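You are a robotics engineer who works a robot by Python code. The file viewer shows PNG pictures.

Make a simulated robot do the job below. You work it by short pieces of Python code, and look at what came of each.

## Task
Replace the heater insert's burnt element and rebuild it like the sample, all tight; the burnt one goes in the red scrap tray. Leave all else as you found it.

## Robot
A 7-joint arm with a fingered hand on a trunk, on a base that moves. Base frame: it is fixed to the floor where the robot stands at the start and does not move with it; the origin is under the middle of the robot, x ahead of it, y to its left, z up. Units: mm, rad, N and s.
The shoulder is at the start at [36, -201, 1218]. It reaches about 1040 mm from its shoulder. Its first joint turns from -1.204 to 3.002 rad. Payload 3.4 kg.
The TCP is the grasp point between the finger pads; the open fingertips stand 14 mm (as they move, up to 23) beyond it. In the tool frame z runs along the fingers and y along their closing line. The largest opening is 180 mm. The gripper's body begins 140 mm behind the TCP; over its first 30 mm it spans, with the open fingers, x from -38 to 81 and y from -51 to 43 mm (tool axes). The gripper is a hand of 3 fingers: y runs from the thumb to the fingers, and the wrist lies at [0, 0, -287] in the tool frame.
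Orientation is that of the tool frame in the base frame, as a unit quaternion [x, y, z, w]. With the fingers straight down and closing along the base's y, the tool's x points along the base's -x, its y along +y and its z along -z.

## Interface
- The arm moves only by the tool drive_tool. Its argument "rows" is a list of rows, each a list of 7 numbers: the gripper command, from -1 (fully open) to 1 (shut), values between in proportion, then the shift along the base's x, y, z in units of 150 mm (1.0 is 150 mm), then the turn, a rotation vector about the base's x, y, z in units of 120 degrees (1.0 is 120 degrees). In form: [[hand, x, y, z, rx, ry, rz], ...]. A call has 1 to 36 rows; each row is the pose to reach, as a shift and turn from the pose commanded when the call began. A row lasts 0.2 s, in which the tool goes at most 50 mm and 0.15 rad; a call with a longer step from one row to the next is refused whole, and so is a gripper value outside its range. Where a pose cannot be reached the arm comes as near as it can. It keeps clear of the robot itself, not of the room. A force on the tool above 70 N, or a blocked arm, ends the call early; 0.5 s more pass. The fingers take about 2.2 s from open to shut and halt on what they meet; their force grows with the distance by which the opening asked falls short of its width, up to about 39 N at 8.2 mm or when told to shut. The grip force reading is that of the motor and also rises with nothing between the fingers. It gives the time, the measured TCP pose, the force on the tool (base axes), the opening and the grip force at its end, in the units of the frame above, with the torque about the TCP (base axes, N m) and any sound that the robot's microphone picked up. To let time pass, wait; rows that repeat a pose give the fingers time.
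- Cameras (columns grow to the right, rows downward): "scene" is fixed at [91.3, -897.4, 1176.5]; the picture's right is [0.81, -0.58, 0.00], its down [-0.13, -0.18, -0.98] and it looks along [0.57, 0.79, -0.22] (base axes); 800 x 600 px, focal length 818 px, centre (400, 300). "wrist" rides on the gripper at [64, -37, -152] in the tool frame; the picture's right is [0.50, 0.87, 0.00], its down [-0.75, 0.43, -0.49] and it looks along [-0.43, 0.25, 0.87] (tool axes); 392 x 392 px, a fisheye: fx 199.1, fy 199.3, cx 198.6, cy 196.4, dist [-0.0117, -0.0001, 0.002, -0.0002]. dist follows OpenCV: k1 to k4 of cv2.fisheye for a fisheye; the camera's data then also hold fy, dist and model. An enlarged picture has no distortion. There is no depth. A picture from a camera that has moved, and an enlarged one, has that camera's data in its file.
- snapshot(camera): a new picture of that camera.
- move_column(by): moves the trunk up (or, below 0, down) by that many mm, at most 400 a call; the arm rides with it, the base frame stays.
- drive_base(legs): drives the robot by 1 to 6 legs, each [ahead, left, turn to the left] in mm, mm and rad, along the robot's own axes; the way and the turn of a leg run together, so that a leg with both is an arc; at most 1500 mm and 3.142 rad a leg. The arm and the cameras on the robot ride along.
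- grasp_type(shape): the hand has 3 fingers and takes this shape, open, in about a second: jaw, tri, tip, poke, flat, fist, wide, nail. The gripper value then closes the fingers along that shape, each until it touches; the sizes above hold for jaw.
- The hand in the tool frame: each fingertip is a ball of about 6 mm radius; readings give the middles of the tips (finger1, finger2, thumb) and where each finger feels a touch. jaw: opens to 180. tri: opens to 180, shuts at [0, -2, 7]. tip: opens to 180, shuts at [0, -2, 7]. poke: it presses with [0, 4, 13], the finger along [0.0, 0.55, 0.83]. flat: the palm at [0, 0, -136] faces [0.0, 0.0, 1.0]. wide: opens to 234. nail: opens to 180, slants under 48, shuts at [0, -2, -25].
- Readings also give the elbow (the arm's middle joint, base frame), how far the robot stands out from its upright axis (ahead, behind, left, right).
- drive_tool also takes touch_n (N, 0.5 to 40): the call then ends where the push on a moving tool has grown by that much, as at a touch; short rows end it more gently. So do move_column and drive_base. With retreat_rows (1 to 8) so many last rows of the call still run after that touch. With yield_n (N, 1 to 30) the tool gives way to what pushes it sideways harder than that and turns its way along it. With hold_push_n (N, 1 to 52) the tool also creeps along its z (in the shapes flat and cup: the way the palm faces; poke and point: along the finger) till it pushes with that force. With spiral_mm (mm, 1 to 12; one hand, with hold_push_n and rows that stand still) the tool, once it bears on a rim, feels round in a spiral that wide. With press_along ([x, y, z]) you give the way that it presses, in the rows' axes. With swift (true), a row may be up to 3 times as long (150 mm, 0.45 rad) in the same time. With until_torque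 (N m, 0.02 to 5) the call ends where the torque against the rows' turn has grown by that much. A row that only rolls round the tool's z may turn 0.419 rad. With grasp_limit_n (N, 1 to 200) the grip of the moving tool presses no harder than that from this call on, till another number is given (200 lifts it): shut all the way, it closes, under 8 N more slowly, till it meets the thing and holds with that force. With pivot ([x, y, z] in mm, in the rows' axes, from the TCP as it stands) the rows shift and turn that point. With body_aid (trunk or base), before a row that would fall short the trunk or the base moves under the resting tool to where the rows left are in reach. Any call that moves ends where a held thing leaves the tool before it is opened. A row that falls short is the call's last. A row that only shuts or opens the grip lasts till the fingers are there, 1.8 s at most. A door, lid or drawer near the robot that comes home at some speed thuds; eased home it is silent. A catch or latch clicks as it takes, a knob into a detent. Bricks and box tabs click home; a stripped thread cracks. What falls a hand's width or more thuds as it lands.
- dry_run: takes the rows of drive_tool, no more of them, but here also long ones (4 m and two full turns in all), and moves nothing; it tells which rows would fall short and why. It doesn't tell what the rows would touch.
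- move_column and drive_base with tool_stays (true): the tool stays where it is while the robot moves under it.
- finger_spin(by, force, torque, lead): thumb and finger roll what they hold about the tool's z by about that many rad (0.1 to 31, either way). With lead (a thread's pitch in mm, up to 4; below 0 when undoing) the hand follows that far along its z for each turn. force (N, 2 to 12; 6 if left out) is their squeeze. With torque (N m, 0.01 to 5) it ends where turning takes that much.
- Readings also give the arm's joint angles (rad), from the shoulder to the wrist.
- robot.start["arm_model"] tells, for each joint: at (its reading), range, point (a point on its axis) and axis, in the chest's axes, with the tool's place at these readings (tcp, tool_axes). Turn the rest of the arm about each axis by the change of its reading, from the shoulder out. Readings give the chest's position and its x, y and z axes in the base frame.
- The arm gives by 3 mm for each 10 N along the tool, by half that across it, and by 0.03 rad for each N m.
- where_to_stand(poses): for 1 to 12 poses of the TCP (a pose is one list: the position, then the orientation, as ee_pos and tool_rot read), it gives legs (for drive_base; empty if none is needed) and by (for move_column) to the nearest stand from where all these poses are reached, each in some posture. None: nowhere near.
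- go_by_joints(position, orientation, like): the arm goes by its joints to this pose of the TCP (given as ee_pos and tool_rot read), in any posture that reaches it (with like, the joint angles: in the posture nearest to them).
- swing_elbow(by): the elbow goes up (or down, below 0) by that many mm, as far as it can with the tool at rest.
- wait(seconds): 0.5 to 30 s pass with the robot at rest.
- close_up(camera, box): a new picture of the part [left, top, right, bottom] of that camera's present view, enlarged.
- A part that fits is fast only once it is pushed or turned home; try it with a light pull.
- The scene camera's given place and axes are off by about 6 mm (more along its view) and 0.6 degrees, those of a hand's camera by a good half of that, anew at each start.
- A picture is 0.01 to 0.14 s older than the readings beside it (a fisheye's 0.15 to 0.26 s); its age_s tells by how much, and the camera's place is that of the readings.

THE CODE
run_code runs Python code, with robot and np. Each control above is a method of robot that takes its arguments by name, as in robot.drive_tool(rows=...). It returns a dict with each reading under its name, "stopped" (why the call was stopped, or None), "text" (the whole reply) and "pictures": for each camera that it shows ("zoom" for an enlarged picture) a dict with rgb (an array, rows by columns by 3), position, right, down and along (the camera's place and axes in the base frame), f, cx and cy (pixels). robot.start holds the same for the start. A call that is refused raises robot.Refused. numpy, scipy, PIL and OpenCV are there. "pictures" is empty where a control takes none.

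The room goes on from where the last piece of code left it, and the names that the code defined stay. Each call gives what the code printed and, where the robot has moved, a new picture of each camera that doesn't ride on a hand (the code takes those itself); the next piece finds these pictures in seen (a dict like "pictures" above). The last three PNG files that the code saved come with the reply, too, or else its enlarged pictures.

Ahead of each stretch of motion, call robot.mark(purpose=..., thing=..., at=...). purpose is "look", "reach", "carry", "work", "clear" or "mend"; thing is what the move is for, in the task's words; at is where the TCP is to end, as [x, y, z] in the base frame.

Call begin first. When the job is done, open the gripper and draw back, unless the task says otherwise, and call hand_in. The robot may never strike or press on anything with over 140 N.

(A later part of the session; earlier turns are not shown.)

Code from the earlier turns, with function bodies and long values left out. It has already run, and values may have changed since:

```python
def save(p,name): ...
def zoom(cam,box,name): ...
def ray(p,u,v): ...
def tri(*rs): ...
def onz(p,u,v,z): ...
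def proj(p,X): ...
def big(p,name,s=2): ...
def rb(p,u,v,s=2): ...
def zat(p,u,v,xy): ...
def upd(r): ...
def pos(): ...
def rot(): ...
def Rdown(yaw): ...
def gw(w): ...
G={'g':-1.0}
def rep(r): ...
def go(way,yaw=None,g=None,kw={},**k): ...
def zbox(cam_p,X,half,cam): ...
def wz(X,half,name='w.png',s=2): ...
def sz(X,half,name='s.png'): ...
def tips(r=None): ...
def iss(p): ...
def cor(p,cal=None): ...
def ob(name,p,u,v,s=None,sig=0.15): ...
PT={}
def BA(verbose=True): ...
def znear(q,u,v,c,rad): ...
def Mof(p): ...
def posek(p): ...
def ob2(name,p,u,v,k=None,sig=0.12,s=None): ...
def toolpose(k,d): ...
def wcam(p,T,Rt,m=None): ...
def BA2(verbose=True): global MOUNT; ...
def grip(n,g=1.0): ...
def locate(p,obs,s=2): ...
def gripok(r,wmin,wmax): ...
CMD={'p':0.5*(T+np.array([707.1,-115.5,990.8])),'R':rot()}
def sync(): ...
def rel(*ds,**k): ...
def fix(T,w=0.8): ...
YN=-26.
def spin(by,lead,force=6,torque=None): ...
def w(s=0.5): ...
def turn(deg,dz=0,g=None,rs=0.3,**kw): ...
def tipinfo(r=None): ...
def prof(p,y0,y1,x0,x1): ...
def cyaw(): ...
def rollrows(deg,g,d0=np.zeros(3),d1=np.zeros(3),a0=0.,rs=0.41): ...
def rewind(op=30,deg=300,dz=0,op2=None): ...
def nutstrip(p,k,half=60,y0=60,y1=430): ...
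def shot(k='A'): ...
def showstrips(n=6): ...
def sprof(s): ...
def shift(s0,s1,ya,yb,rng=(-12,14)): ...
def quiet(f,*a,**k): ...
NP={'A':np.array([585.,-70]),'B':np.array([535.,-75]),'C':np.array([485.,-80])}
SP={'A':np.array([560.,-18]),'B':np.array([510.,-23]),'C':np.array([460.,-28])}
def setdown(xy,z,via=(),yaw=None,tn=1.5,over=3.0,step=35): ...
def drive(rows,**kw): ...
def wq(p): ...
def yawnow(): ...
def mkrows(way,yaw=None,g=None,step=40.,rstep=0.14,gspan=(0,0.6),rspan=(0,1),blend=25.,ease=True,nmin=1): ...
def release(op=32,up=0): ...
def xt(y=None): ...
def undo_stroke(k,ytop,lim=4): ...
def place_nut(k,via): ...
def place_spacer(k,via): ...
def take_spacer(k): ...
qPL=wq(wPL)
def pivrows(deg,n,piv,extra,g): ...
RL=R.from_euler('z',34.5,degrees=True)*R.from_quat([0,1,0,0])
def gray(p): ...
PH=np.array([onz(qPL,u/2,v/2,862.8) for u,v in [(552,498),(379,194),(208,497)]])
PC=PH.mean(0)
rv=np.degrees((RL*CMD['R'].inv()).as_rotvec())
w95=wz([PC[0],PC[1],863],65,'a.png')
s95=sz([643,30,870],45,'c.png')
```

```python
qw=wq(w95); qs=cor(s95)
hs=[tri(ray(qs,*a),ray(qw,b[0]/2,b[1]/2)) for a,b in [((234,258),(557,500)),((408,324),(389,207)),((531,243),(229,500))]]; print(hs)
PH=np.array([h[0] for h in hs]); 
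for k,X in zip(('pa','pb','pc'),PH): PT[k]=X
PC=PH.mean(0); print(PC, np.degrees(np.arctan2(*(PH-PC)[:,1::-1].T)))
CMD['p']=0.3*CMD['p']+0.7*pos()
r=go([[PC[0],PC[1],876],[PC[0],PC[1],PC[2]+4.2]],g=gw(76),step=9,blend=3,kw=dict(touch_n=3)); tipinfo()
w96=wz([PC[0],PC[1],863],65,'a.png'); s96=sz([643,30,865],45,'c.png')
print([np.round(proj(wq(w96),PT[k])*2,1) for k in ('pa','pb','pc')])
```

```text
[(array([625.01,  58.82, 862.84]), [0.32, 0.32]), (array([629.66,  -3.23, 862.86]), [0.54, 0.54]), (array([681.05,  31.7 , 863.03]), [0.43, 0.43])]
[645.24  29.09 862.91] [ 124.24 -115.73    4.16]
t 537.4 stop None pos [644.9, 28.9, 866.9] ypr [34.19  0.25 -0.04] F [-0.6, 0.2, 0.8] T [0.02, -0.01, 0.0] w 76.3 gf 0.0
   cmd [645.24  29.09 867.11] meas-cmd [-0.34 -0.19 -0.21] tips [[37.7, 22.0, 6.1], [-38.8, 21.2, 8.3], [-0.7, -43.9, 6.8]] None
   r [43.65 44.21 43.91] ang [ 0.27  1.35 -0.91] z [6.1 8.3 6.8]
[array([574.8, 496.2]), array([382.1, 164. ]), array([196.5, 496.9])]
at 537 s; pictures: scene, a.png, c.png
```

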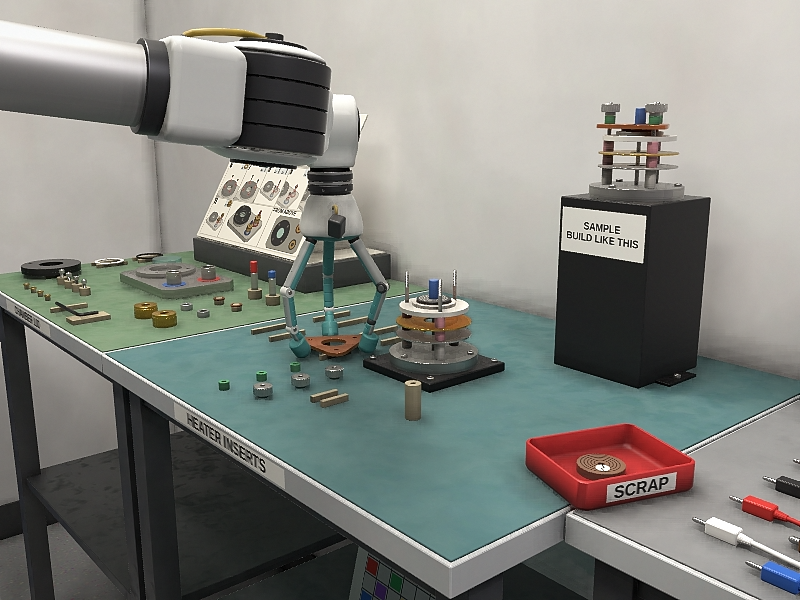

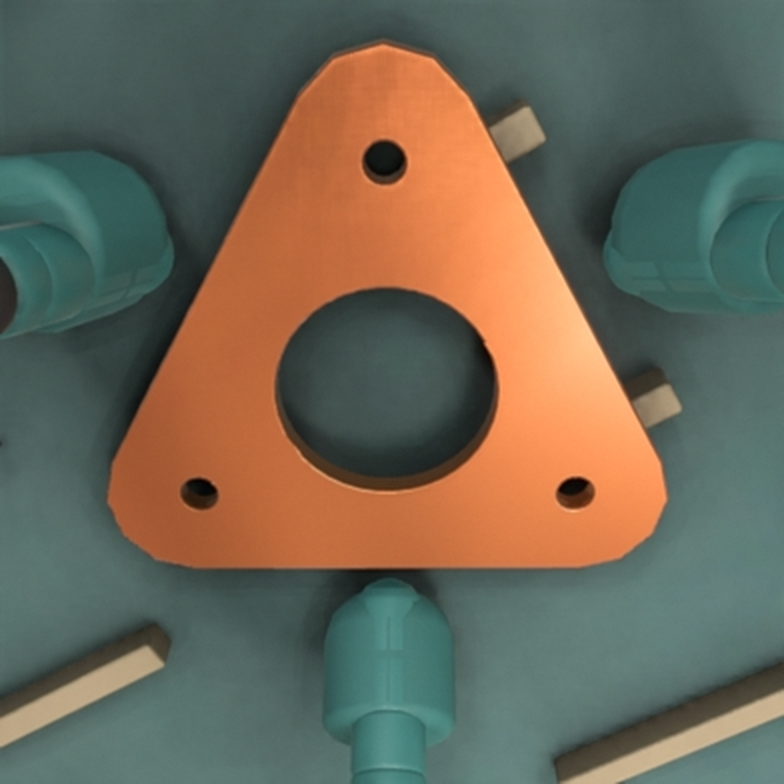

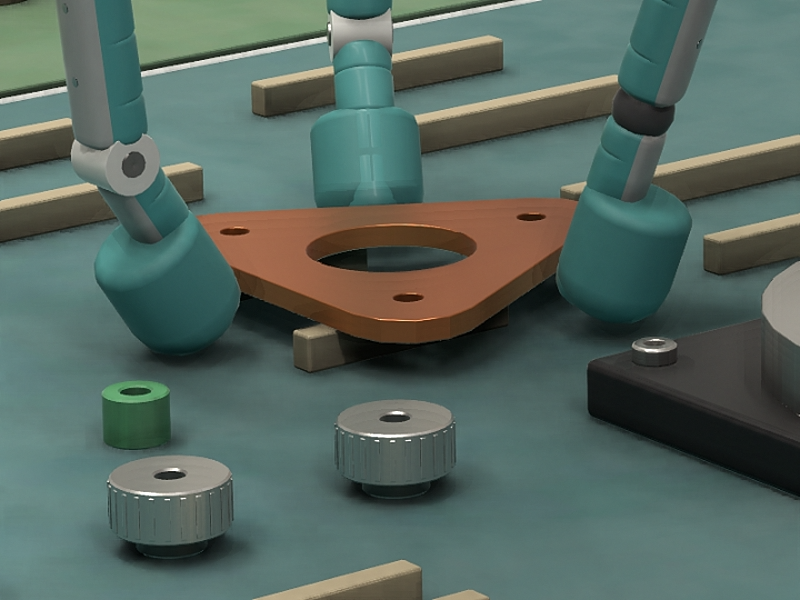

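```python
r=drive([[gw(59),0,0,0,0,0,0]],grasp_limit_n=6); rad,ang,zz=tipinfo()
robot.mark(purpose='carry',thing='orange clamp plate, back onto the studs',at=[707.5,-115,953.5])
r=rel([0,0,14],step=6); rad,ang,zz=tipinfo()
if not r['stopped'] and rad.mean()>35.5:
    r=go([[648,22,950],[675,-45,1008],[707.5,-115,1012],[707.5,-115,992]],34.6,step=32,blend=18); tipinfo()
w97=wz([707.5,-115,965],75,'a.png'); s97=sz([707,-115,975],40,'c.png')
print({k:np.round(proj(wq(w97),PT[k])*2,1) for k in ('A','B','C','s1','s2','s3','pin')})
```

```text
t 538.5 stop None pos [644.9, 29.0, 866.5] ypr [34.19  0.25 -0.04] F [0.7, 0.5, -0.4] T [0.0, 0.02, 0.01] w 62.4 gf 6.3
   cmd [645.24  29.09 867.11] meas-cmd [-0.34 -0.09 -0.61] tips [[32.1, 18.6, 6.8], [-31.2, 19.6, 7.9], [0.7, -37.0, 7.0]] [[28.5, 16.3, 6.4], [-29.0, 17.4, 7.3], [0.0, -33.1, 6.1]]
   r [37.1  36.85 37.01] ang [ 0.09 -2.14  1.08] z [6.8 7.9 7. ]
t 539.7 stop None pos [645.6, 28.3, 879.2] ypr [34.19  0.25 -0.04] F [0.5, -0.7, -1.7] T [0.04, -0.04, 0.04] w 62.2 gf 6.5
   cmd [645.24  29.09 881.11] meas-cmd [ 0.36 -0.79 -1.91] tips [[32.1, 18.6, 6.8], [-31.2, 19.6, 7.9], [0.7, -37.0, 7.0]] [[27.9, 16.1, 6.8], [-29.5, 17.3, 7.4], [0.1, -32.9, 7.3]]
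   r [37.1  36.85 37.01] ang [ 0.09 -2.14  1.08] z [6.8 7.9 7. ]
t 542.6 stop None pos [708.9, -116.1, 990.8] ypr [34.19  0.25 -0.04] F [0.3, 0.5, -1.4] T [-0.01, -0.02, 0.0] w 62.2 gf 5.2
   cmd [ 707.5 -115.   992. ] meas-cmd [ 1.4 -1.1 -1.2] tips [[32.1, 18.6, 6.8], [-31.2, 19.6, 7.9], [0.7, -37.0, 7.0]] [[28.2, 16.1, 6.6], [-29.3, 17.4, 6.4], [0.5, -33.5, 6.6]]
   r [37.1  36.85 37.01] ang [ 0.09 -2.14  1.08] z [6.8 7.9 7. ]
{'A': array([528.7, 507.3]), 'B': array([378. , 245.7]), 'C': array([232.6, 509. ]), 's1': array([617.3, 348.2]), 's2': array([453.4,   5.1]), 's3': array([127.4, 222. ]), 'pin': array([380.3, 416.1])}
at 543 s; pictures: scene, a.png, c.png
```

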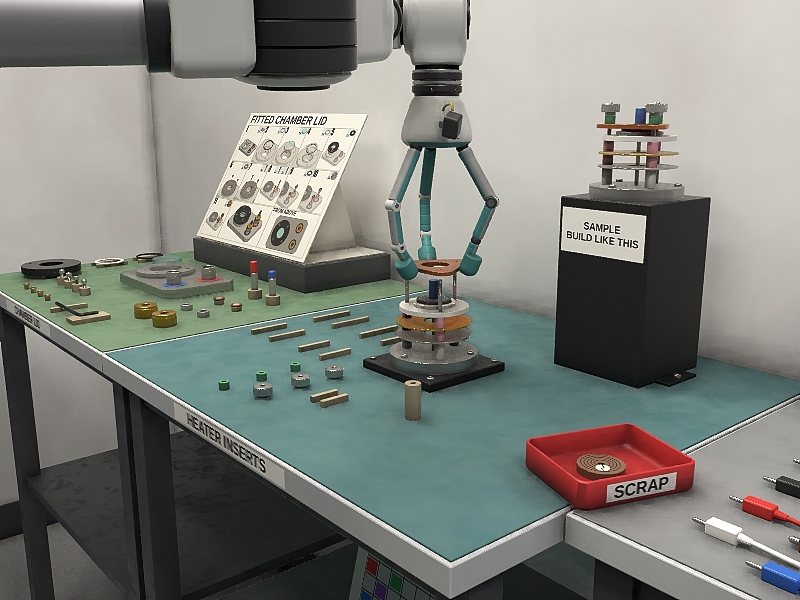

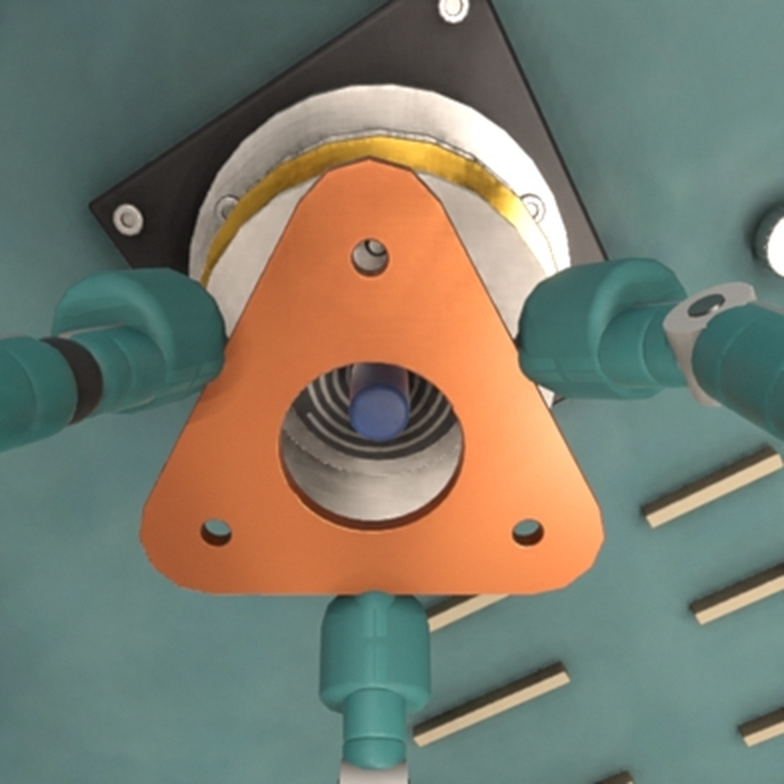

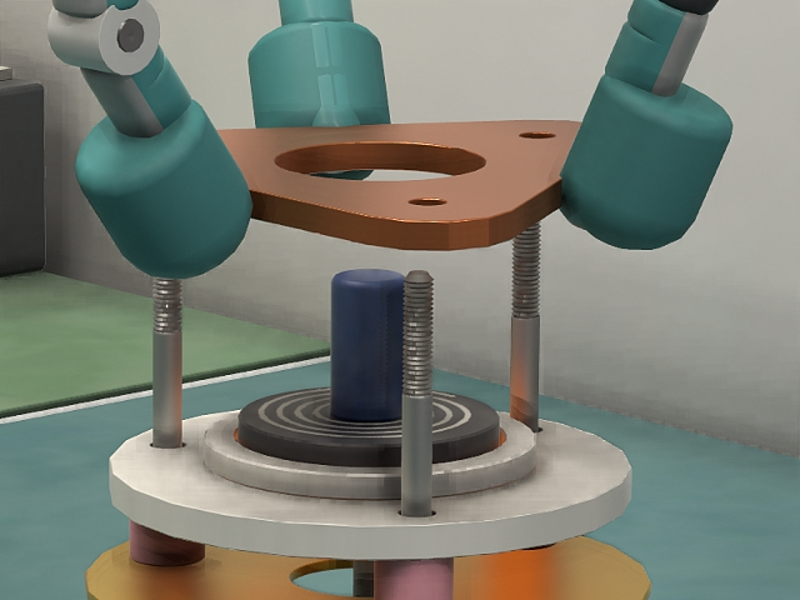

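```python
T,qw=locate(w97,{'s2':(454,7),'s3':(128,219),'B':(377,246)}); qs=cor(s97)
hb=tri(ray(qs,428,202),ray(qw,370/2,257/2)); hc=tri(ray(qs,537,136),ray(qw,216/2,532/2)); print(hb,hc)
zt=(hb[0][2]+hc[0][2])/2; ha=onz(qw,528/2,532/2,zt)
Hs=np.array([ha,hb[0],hc[0]]); Ss=np.array([PT[k] for k in 'ABC']); print(Ss-Hs)
def fit2(Hs,Ss):
    a=Hs[:,:2]-Hs[:,:2].mean(0); b=Ss[:,:2]-Ss[:,:2].mean(0)
    th=np.arctan2((a[:,0]*b[:,1]-a[:,1]*b[:,0]).sum(),(a*b).sum()); return Ss[:,:2].mean(0)-Hs[:,:2].mean(0),np.degrees(th)
dxy,th=fit2(Hs,Ss); print(dxy,th, 'plate top below TCP',T[2]-zt)
```

```text
true tcp [ 708.45 -116.2   992.23] d [-0.45 -0.1   1.43  0.04 -0.09  0.31] cost 11.2
(array([ 692.95, -148.5 ,  987.61]), [0.12, 0.12]) (array([ 744.52, -113.02,  987.37]), [0.1, 0.1])
[[ -0.86   0.7  -11.49]
 [ -0.87   1.11 -11.69]
 [ -1.25   0.85 -11.36]]
[-0.99  0.89] -0.000851619919338738 plate top below TCP 4.739070965953374
at 543 s; pictures: none, as the robot has not moved
```

```python
r=drive([[G['g'],-0.6/150,0.5/150,-2/150,0,0,0],[G['g'],-0.6/150,0.5/150,-4.5/150,0,0,0]],touch_n=3)
w98=wz([707.5,-115,965],75,'a.png'); s98=sz([707,-115,975],40,'c.png')
print({k:np.round(proj(wq(w98),PT[k])*2,1) for k in ('A','B','C','s1','s2','s3','pin')})
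```

```text
t 543.4 stop None pos [708.4, -115.3, 986.9] ypr [34.19  0.25 -0.04] F [-0.2, 0.5, -3.0] T [-0.01, -0.02, 0.01] w 62.2 gf 5.9
   cmd [ 706.9 -114.5  987.5] meas-cmd [ 1.5 -0.8 -0.6] tips [[32.1, 18.6, 6.8], [-31.2, 19.6, 7.9], [0.7, -37.0, 7.0]] [[28.8, 16.6, 6.9], [-29.0, 17.2, 7.3], [0.1, -33.4, 7.4]]
{'A': array([539.8, 503.1]), 'B': array([384.9, 235.5]), 'C': array([236.7, 504.8]), 's1': array([630.3, 339. ]), 's2': array([463.3, -10.3]), 's3': array([131.7, 210.7]), 'pin': array([387.9, 409.8])}
at 543 s; pictures: scene, a.png, c.png
```

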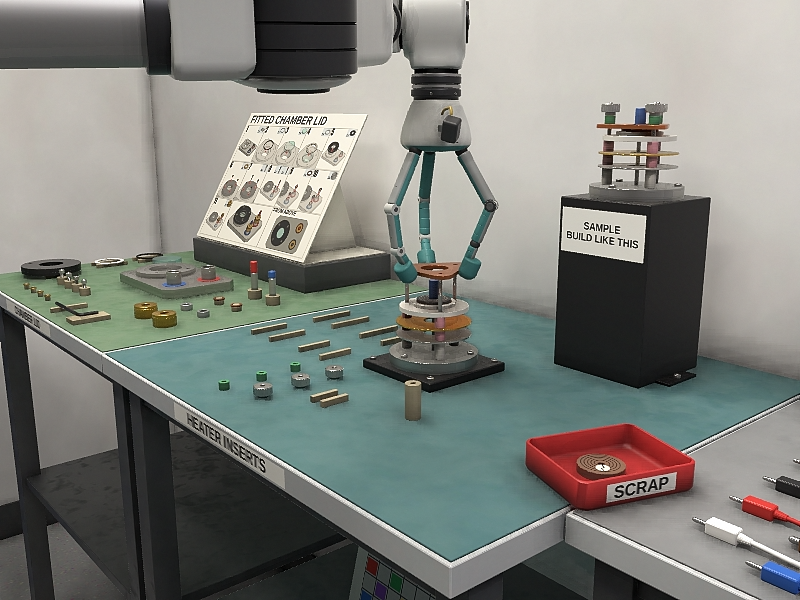

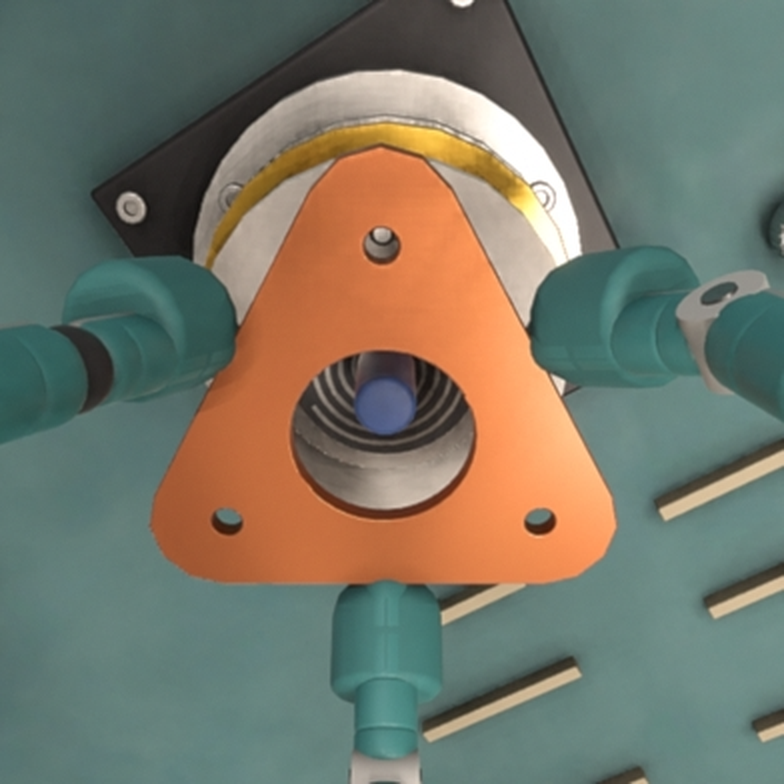

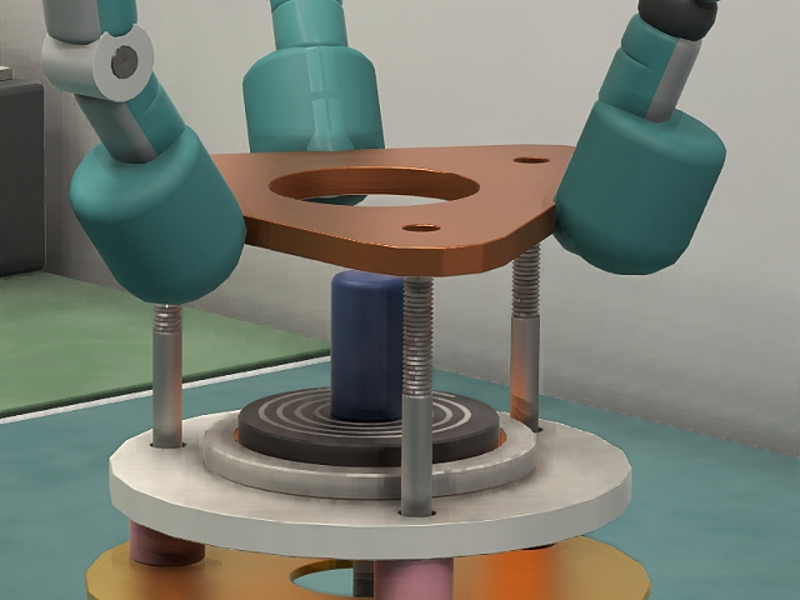

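```python
r=drive([[G['g'],-0.25/150,0.2/150,-z/150,0,0,0] for z in (1.5,3,5,8,12,16,20,24,28,31,33,35,37)],touch_n=4); tipinfo()
w99=wz([707.5,-115,955],62,'a.png'); s99=sz([707,-115,955],40,'c.png')
```

```text
t 546.9 stop stopped in row 13: the force on the tool changed by as much as was asked; the commanded pose now lies on the row's line, as far along as the tool got pos [708.6, -115.5, 952.8] ypr [34.19  0.25 -0.04] F [-1.2, 0.9, 0.3] T [0.05, -0.01, -0.01] w 62.2 gf 5.9
   cmd [ 706.67 -114.31  952.82] meas-cmd [ 1.93 -1.19 -0.02] tips [[32.1, 18.6, 6.8], [-31.2, 19.6, 7.9], [0.7, -37.0, 7.0]] [[29.0, 16.3, 6.9], [-27.0, 16.9, 6.9], [0.6, -32.8, 7.6]]
   r [37.1  36.85 37.01] ang [ 0.09 -2.14  1.08] z [6.8 7.9 7. ]
at 547 s; pictures: scene, a.png, c.png
```

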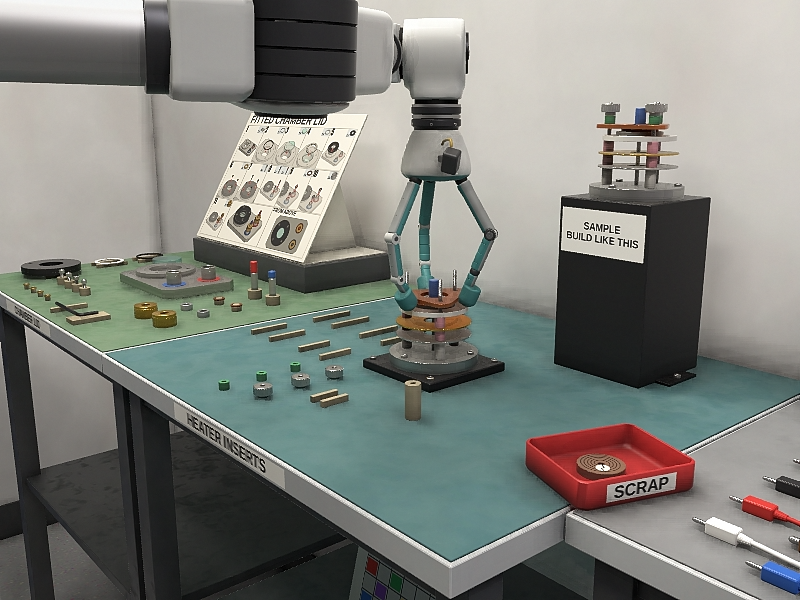

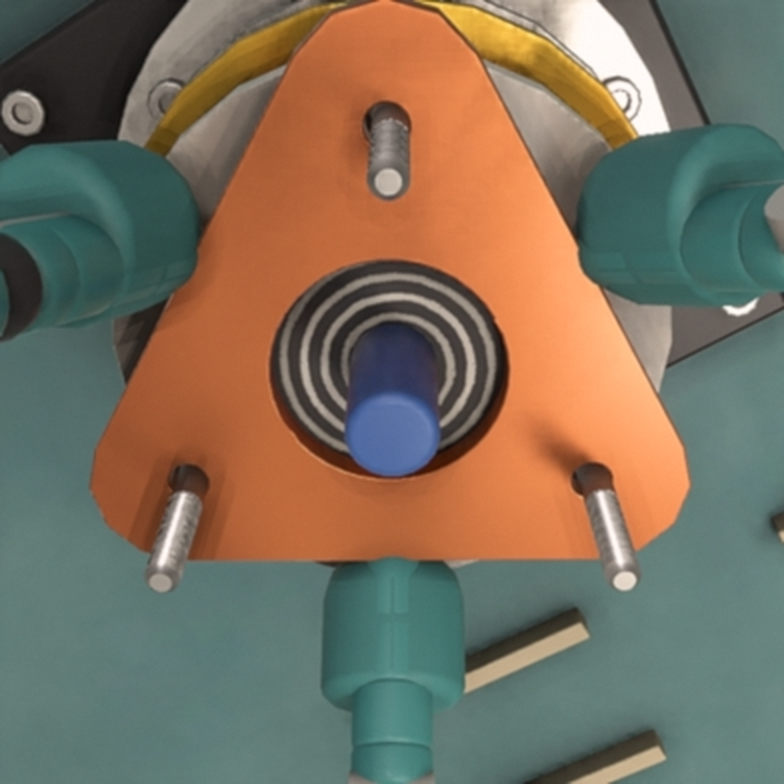

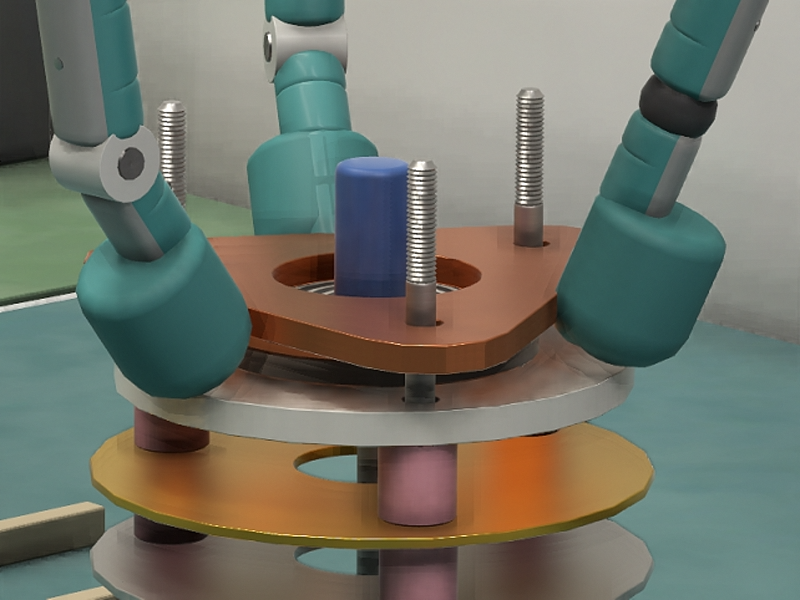

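```python
print(SP,NP)
robot.mark(purpose='clear',thing='orange clamp plate',at=[707,-114.5,1005])
r=drive([[gw(77),0,0,0,0,0,0]])
s100=sz([520,-45,858],70,'b.png')
qs=cor(s100)
for k in 'ABC': print(k,proj(qs,np.r_[SP[k],860.2]),proj(qs,np.r_[NP[k],863.6]))
```

```text
{'A': array([560., -18.]), 'B': array([510., -23.]), 'C': array([460., -28.])} {'A': array([585., -70.]), 'B': array([535., -75.]), 'C': array([485., -80.])}
t 548.0 stop None pos [708.3, -115.3, 952.3] ypr [34.44  0.22  0.07] F [-0.4, -0.1, 0.5] T [0.0, -0.01, 0.02] w 76.0 gf 0.1
   cmd [ 706.67 -114.31  952.82] meas-cmd [ 1.63 -0.99 -0.52] tips [[38.6, 21.4, 7.0], [-38.3, 22.2, 7.4], [-0.3, -45.3, 7.3]] None
A [466.   203.85] [627.9  222.19]
B [320.58 238.79] [483.65 258.73]
C [165.59 276.03] [329.63 297.74]
at 548 s; pictures: scene, b.png
```

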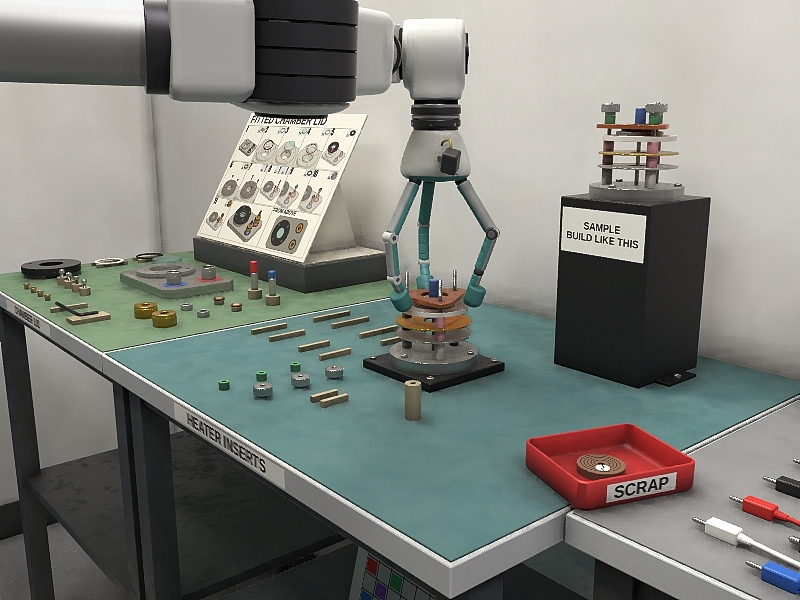

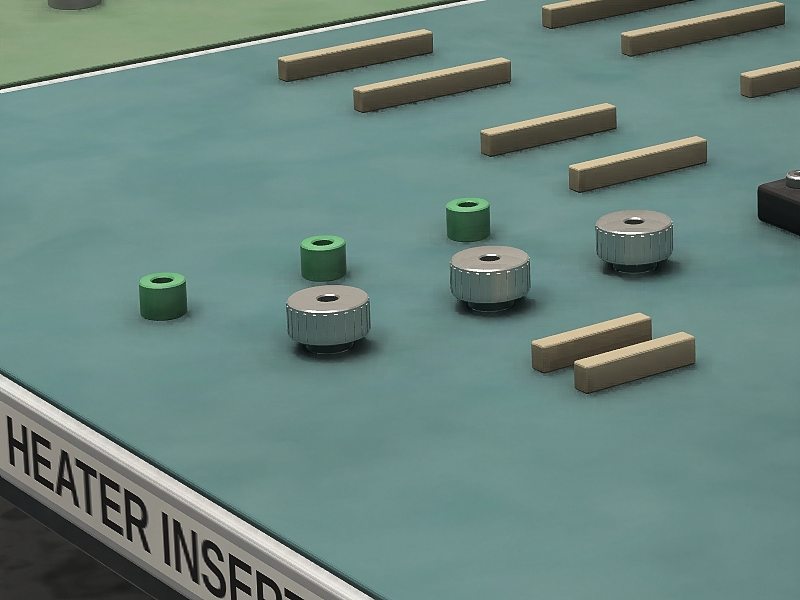

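```python
SPX={k:onz(qs,u,v,860.2) for k,(u,v) in {'A':(468,205),'B':(323,242),'C':(162,280)}.items()}; print(SPX)
NPX={k:onz(qs,u,v,863.6) for k,(u,v) in {'A':(634,221),'B':(490,257),'C':(328,298)}.items()}; print(NPX)
SPX={'A':np.array([560.2,-17.3,860.2]),'B':np.array([509.7,-23.2,860.2]),'C':np.array([457.7,-28.3,860.2])}
robot.mark(purpose='reach',thing='green spacer',at=[560.2,-17.3,865])
r=rel([0,0,50],step=25)
r=go([[690,-104,1008],[590,-37,985],[560.2,-17.3,925],[560.2,-17.3,884]],YN,gw(23),gspan=(0.0,0.6),rspan=(0.0,0.8),step=36,blend=18); tipinfo()
w101=wz(SPX['A'],35,'a.png'); s101=sz(SPX['A']+[0,0,8],30,'c.png')
```

```text
{'A': array([559.98, -19.45, 860.2 ]), 'B': array([509.3 , -26.18, 860.2 ]), 'C': array([457.83, -30.69, 860.2 ])}
{'A': array([587.04, -70.18, 863.6 ]), 'B': array([537.21, -74.8 , 863.6 ]), 'C': array([484.57, -80.04, 863.6 ])}
t 549.2 stop None pos [707.9, -113.6, 1002.2] ypr [34.44  0.22  0.07] F [0.5, -0.1, 0.3] T [0.02, -0.01, -0.02] w 76.3 gf 0.0
   cmd [ 706.67 -114.31 1002.82] meas-cmd [ 1.23  0.71 -0.62] tips [[38.6, 21.4, 7.0], [-38.3, 22.0, 6.8], [-0.3, -45.3, 7.3]] None
t 552.3 stop None pos [560.0, -16.3, 884.4] ypr [-26.24   0.25   0.06] F [-0.4, 0.1, 0.2] T [0.0, 0.0, -0.01] w 23.1 gf 0.0
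   cmd [560.2 -17.3 884. ] meas-cmd [-0.2  1.   0.4] tips [[14.5, 9.1, 6.4], [-15.9, 8.5, 6.8], [-0.6, -17.8, 6.9]] None
   r [17.12 18.03 17.81] ang [ 2.11  1.87 -1.93] z [6.4 6.8 6.9]
at 552 s; pictures: scene, a.png, c.png
```

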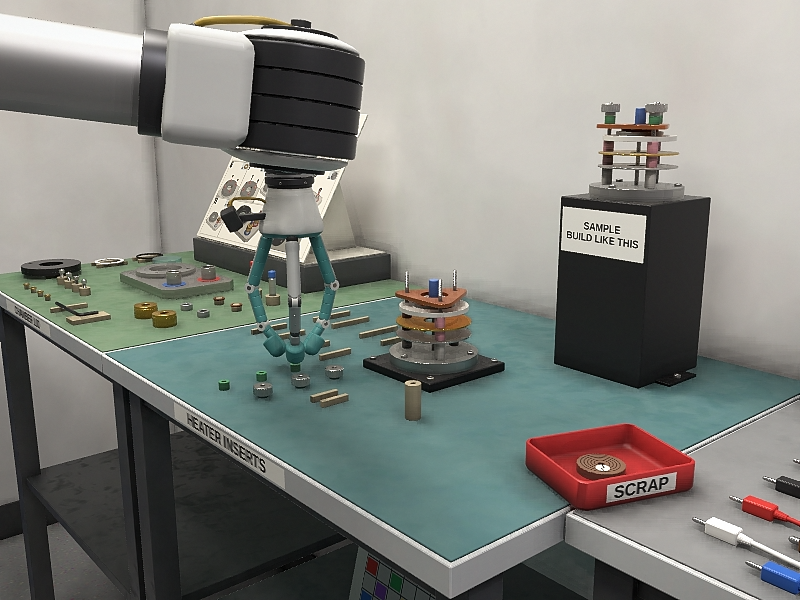

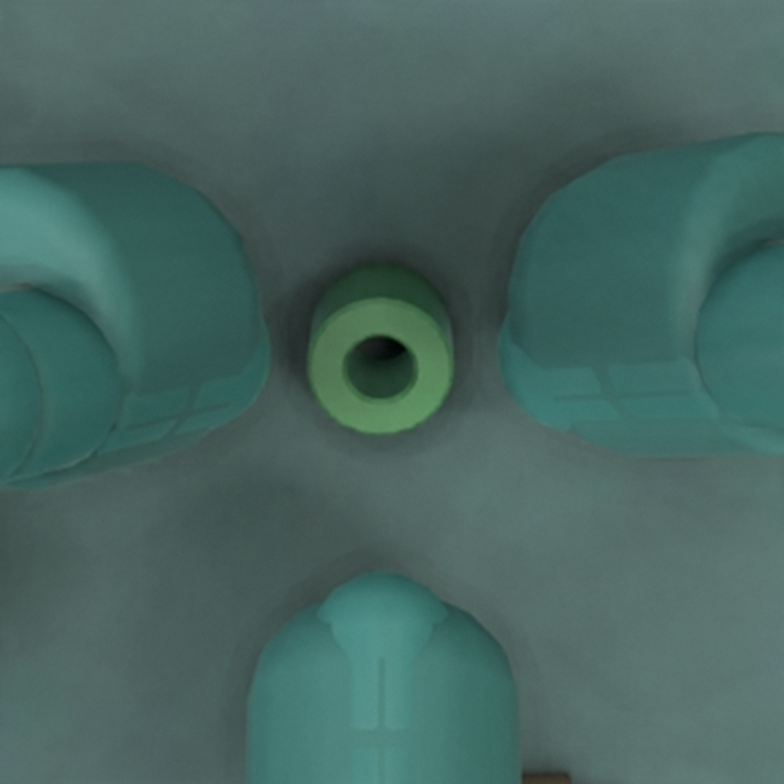

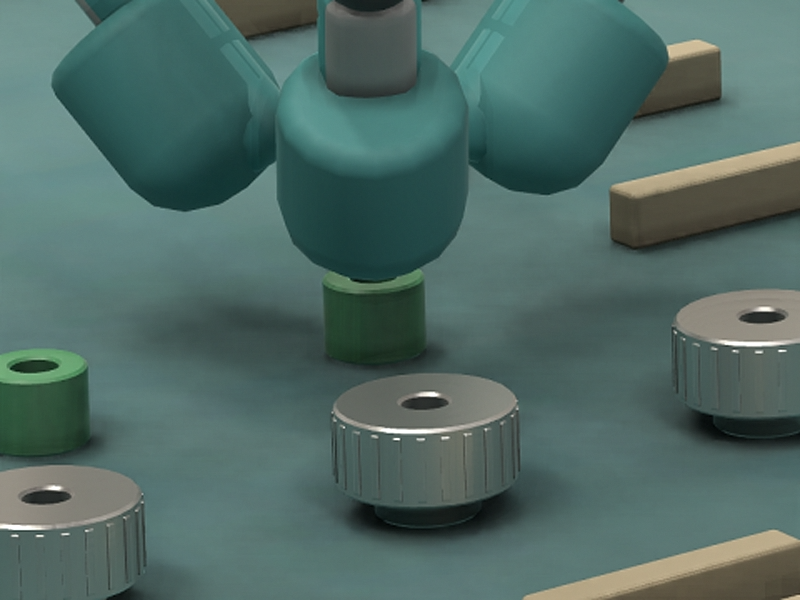

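```python
def pick_spacer(wp,uv,zt=860.1):
    X=onz(wq(wp),uv[0]/2,uv[1]/2,zt); d=X-pos(); print('spacer',X,'d',d)
    p=CMD['p']+[d[0]*0.8,d[1]*0.8,0]; zc=CMD['p'][2]-(pos()[2]-864.9)
    r=go([[p[0],p[1],zc+8],[p[0],p[1],zc]],step=7,blend=2,kw=dict(touch_n=2.5))
    r=drive([[gw(9),0,0,0,0,0,0]],grasp_limit_n=2); rad,ang,zz=tipinfo()
    return (not r['stopped']) and rad.mean()>10
ok=pick_spacer(w101,(380,367)); print(ok)
if ok:
    robot.mark(purpose='carry',thing='green spacer, onto the far stud',at=[743.3,-112.2,964])
    r=rel([0,0,16],step=6); tipinfo()
w102=wz(pos()-[0,0,7],30,'a.png'); s102=sz(pos()-[0,0,7],30,'c.png')
```

```text
spacer [559.42 -16.43 860.1 ] d [ -0.58  -0.13 -24.3 ]
t 553.9 stop None pos [560.6, -19.3, 864.8] ypr [-26.24   0.25   0.06] F [-0.4, 1.2, 0.1] T [0.01, 0.0, -0.01] w 23.1 gf 0.0
   cmd [559.74 -17.41 864.5 ] meas-cmd [ 0.86 -1.89  0.3 ] tips [[14.5, 9.1, 6.4], [-15.9, 8.5, 6.8], [-0.6, -17.8, 6.9]] None
t 554.7 stop None pos [560.6, -19.5, 864.7] ypr [-26.24   0.25   0.06] F [-0.1, -0.1, -0.7] T [0.01, -0.02, 0.0] w 11.8 gf 1.5
   cmd [559.74 -17.41 864.5 ] meas-cmd [ 0.86 -2.09  0.2 ] tips [[10.1, 5.2, 7.3], [-11.0, 5.8, 7.1], [0.4, -10.6, 6.9]] [[5.4, 4.4, 6.9], [-5.7, 3.0, 6.8], [-1.4, -5.6, 7.4]]
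   r [11.36 12.44 10.61] ang [-2.76  2.2   2.16] z [7.3 7.1 6.9]
True
t 556.1 stop None pos [559.4, -18.6, 880.7] ypr [-26.24   0.25   0.06] F [0.0, -0.1, -0.2] T [0.02, -0.04, -0.03] w 11.7 gf 2.0
   cmd [559.74 -17.41 880.5 ] meas-cmd [-0.34 -1.19  0.2 ] tips [[10.1, 5.2, 7.3], [-11.0, 5.8, 7.1], [0.4, -10.6, 6.9]] [[4.7, 3.7, 7.2], [-6.9, 3.2, 6.8], [-1.0, -4.7, 7.5]]
   r [11.36 12.44 10.61] ang [-2.76  2.2   2.16] z [7.3 7.1 6.9]
at 556 s; pictures: scene, a.png, c.png
```

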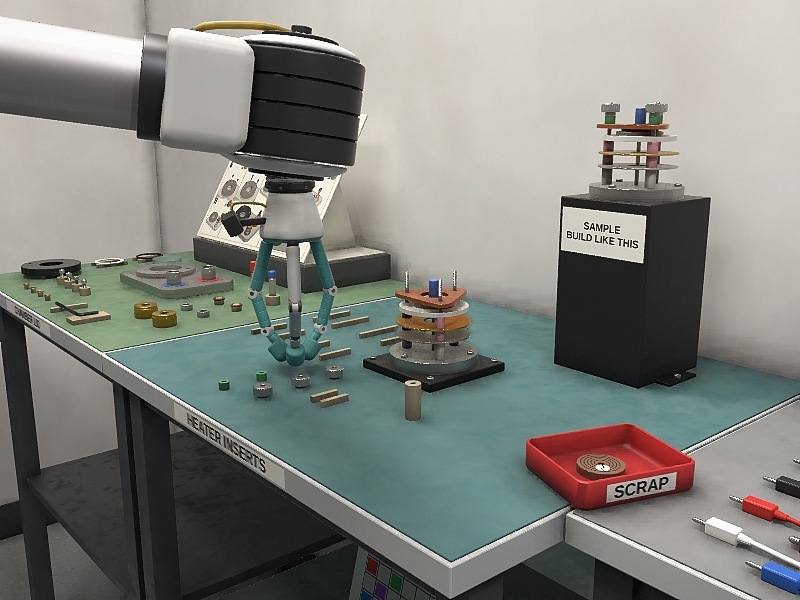

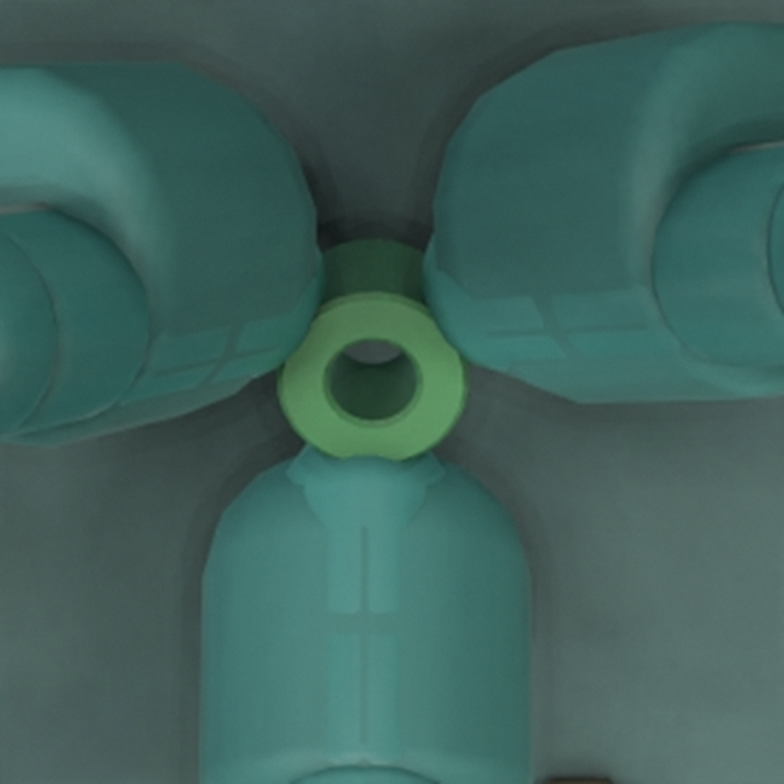

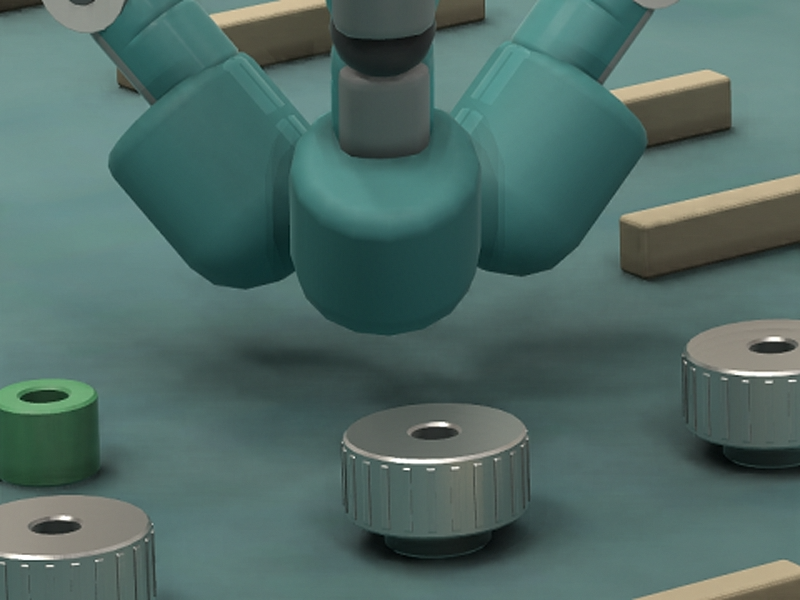

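```python
def inhand(wp,uv,dz):
    q=wq(wp); X=onz(q,uv[0]/2,uv[1]/2,pos()[2]-dz); return X-pos()
offS=inhand(w102,(373,380),4.7); print(offS)
P=PT['C']-offS*[1,1,0]
r=go([[570,-22,940],[640,-60,1012],[P[0],P[1],1015],[P[0],P[1],995]],step=36,blend=18); tipinfo()
w103=wz([715,-114,976],62,'a.png'); s103=sz([730,-113,980],35,'c.png')
print({k:np.round(proj(wq(w103),PT[k])*2,1) for k in ('A','B','C','pin')})
```

```text
[ 0.75  0.79 -4.7 ]
t 558.9 stop None pos [742.0, -113.8, 994.3] ypr [-26.24   0.25   0.06] F [-0.2, -0.1, -0.6] T [-0.04, 0.0, 0.03] w 11.6 gf 1.6
   cmd [ 742.52 -112.97  995.  ] meas-cmd [-0.52 -0.83 -0.7 ] tips [[10.1, 5.2, 7.3], [-10.7, 6.2, 7.5], [0.3, -10.5, 7.0]] [[4.5, 5.2, 6.3], [-6.2, 2.4, 7.1], [-1.5, -5.7, 7.5]]
   r [11.36 12.37 10.5 ] ang [-2.76 -0.09  1.64] z [7.3 7.5 7. ]
{'A': array([584.1, 234.8]), 'B': array([156.6, 241.4]), 'C': array([376.2, 580.5]), 'pin': array([374. , 354.4])}
at 559 s; pictures: scene, a.png, c.png
```

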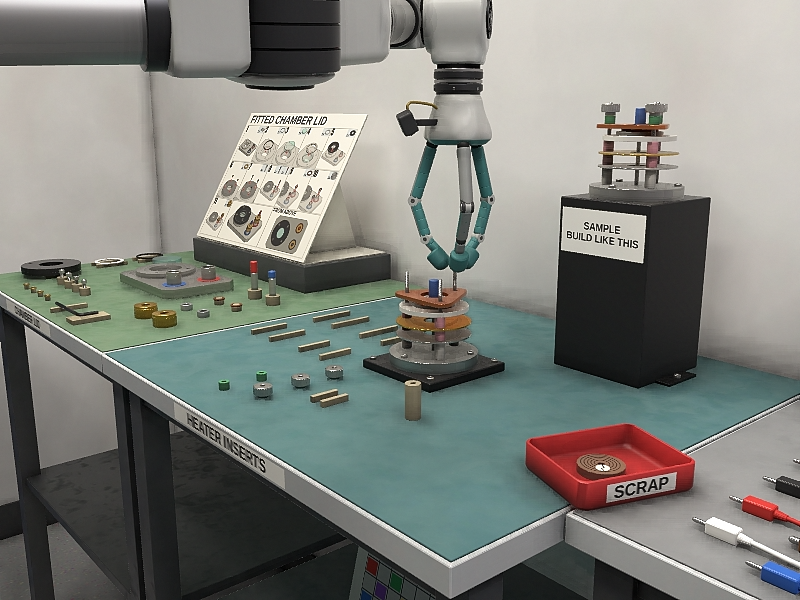

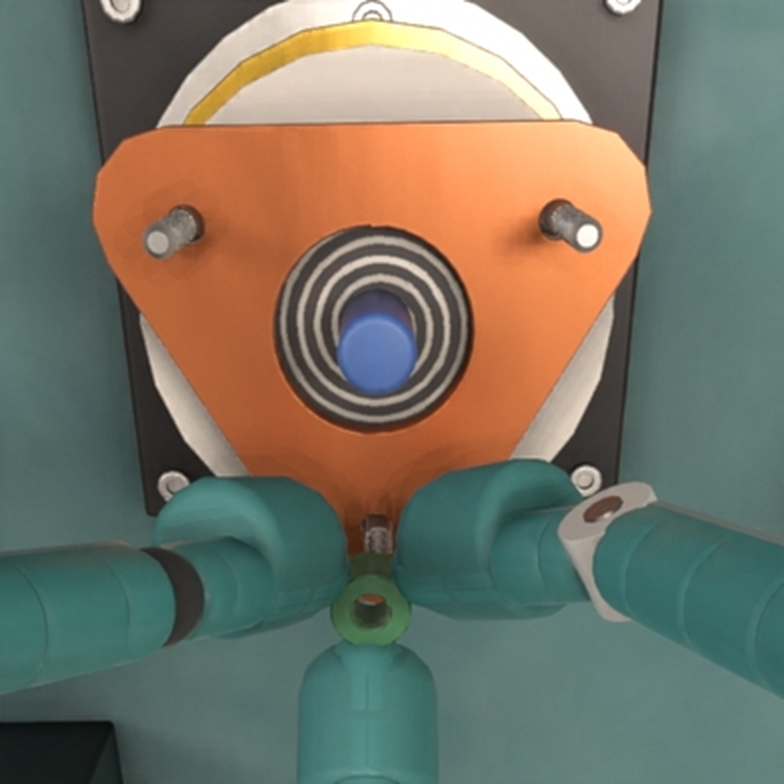

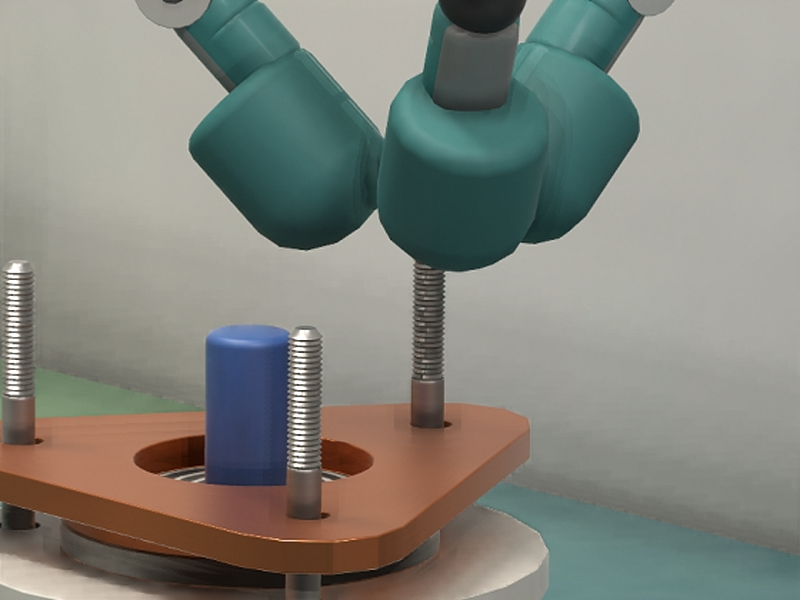

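```python
def onto_stud(k,wp,obs,uv,dz,gain=0.75):
    T,qw=locate(wp,obs); X=onz(qw,uv[0]/2,uv[1]/2,T[2]-dz); d=(PT[k]-X)[:2]; print('part',X,'needs',d)
    return T,d*gain
T,d=onto_stud('C',w103,{'A':(587,236),'B':(158,242)},(371,609),4.7)
tot=T[2]-963.6
zs=[0.7,2,3.5,5,7,10,14,18,22,26,tot-2,tot,tot+1.5]
r=drive([[G['g'],d[0]/150,d[1]/150,-z/150,0,0,0] for z in zs],touch_n=1.8); tipinfo()
w104=wz([725,-114,965],55,'a.png'); s104=sz([730,-113,965],35,'c.png')
```

```text
true tcp [ 741.95 -114.1   993.8 ] d [-0.05 -0.3  -0.5  -0.   -0.01  0.02] cost 0.3
part [ 742.34 -113.3   989.1 ] needs [0.93 1.13]
t 561.9 stop None pos [743.4, -112.6, 961.9] ypr [-26.24   0.25   0.06] F [-0.5, -0.1, 0.5] T [-0.02, 0.02, 0.02] w 11.3 gf 2.3
   cmd [ 743.22 -112.12  963.3 ] meas-cmd [ 0.18 -0.48 -1.4 ] tips [[10.1, 5.2, 7.3], [-10.7, 6.2, 7.5], [-0.1, -10.9, 7.2]] [[5.0, 4.4, 7.2], [-7.1, 3.7, 8.2], [-1.0, -6.3, 7.3]]
   r [11.36 12.37 10.9 ] ang [-2.76 -0.09 -0.53] z [7.3 7.5 7.2]
at 562 s; pictures: scene, a.png, c.png
```

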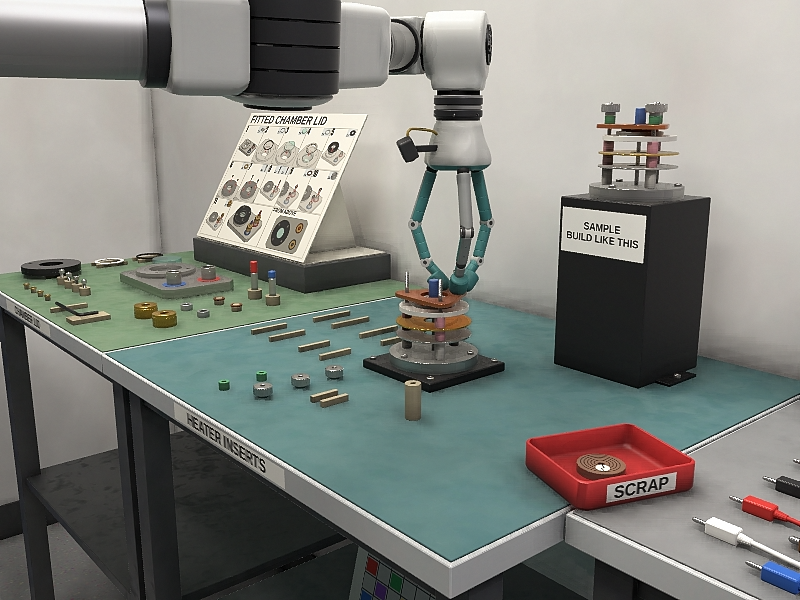

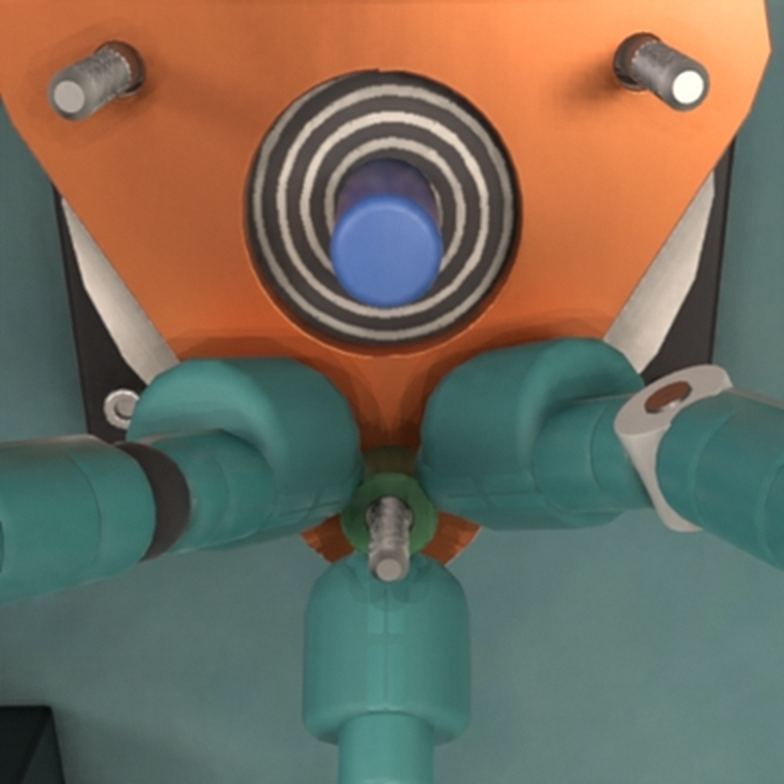

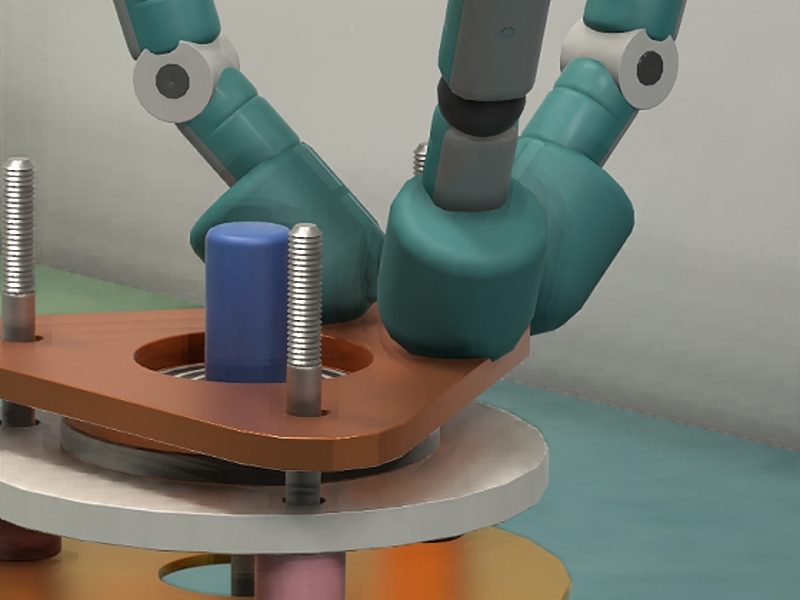

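```python
robot.mark(purpose='clear',thing='green spacer',at=[743,-112,1005])
r=drive([[gw(23),0,0,0.8/150,0,0,0]])
def to_mat(X,z=884,op=None,thing='green spacer',yaw=None):
    p=CMD['p'].copy()
    robot.mark(purpose='reach',thing=thing,at=[X[0],X[1],865])
    mid=0.45*p+0.55*X
    return go([[p[0],p[1],1010],[mid[0]+25,mid[1]-8,1005],[X[0],X[1],935],[X[0],X[1],z]],yaw,None if op is None else gw(op),gspan=(0.25,0.7),rspan=(0.2,0.85),step=36,blend=18)
r=to_mat(SPX['B']); tipinfo()
w105=wz(SPX['B'],35,'a.png'); s105=sz([715,-113,960],45,'c.png')
```

```text
t 563.3 stop None pos [743.0, -112.1, 962.0] ypr [-26.24   0.25   0.06] F [0.9, 0.5, 0.4] T [-0.02, 0.03, 0.01] w 24.4 gf 0.2
   cmd [ 743.22 -112.12  964.1 ] meas-cmd [-0.22  0.02 -2.1 ] tips [[15.0, 8.5, 7.7], [-16.3, 9.6, 7.8], [0.0, -17.0, 6.8]] None
t 566.5 stop None pos [509.2, -23.9, 886.7] ypr [-26.24   0.25   0.06] F [0.3, 0.0, 0.4] T [0.02, 0.03, -0.01] w 25.0 gf 0.0
   cmd [509.7 -23.2 884. ] meas-cmd [-0.5 -0.7  2.7] tips [[15.0, 8.5, 7.7], [-16.3, 9.6, 7.8], [0.0, -17.0, 6.8]] None
   r [17.24 18.92 17.  ] ang [-0.46 -0.5   0.  ] z [7.7 7.8 6.8]
at 567 s; pictures: scene, a.png, c.png
```

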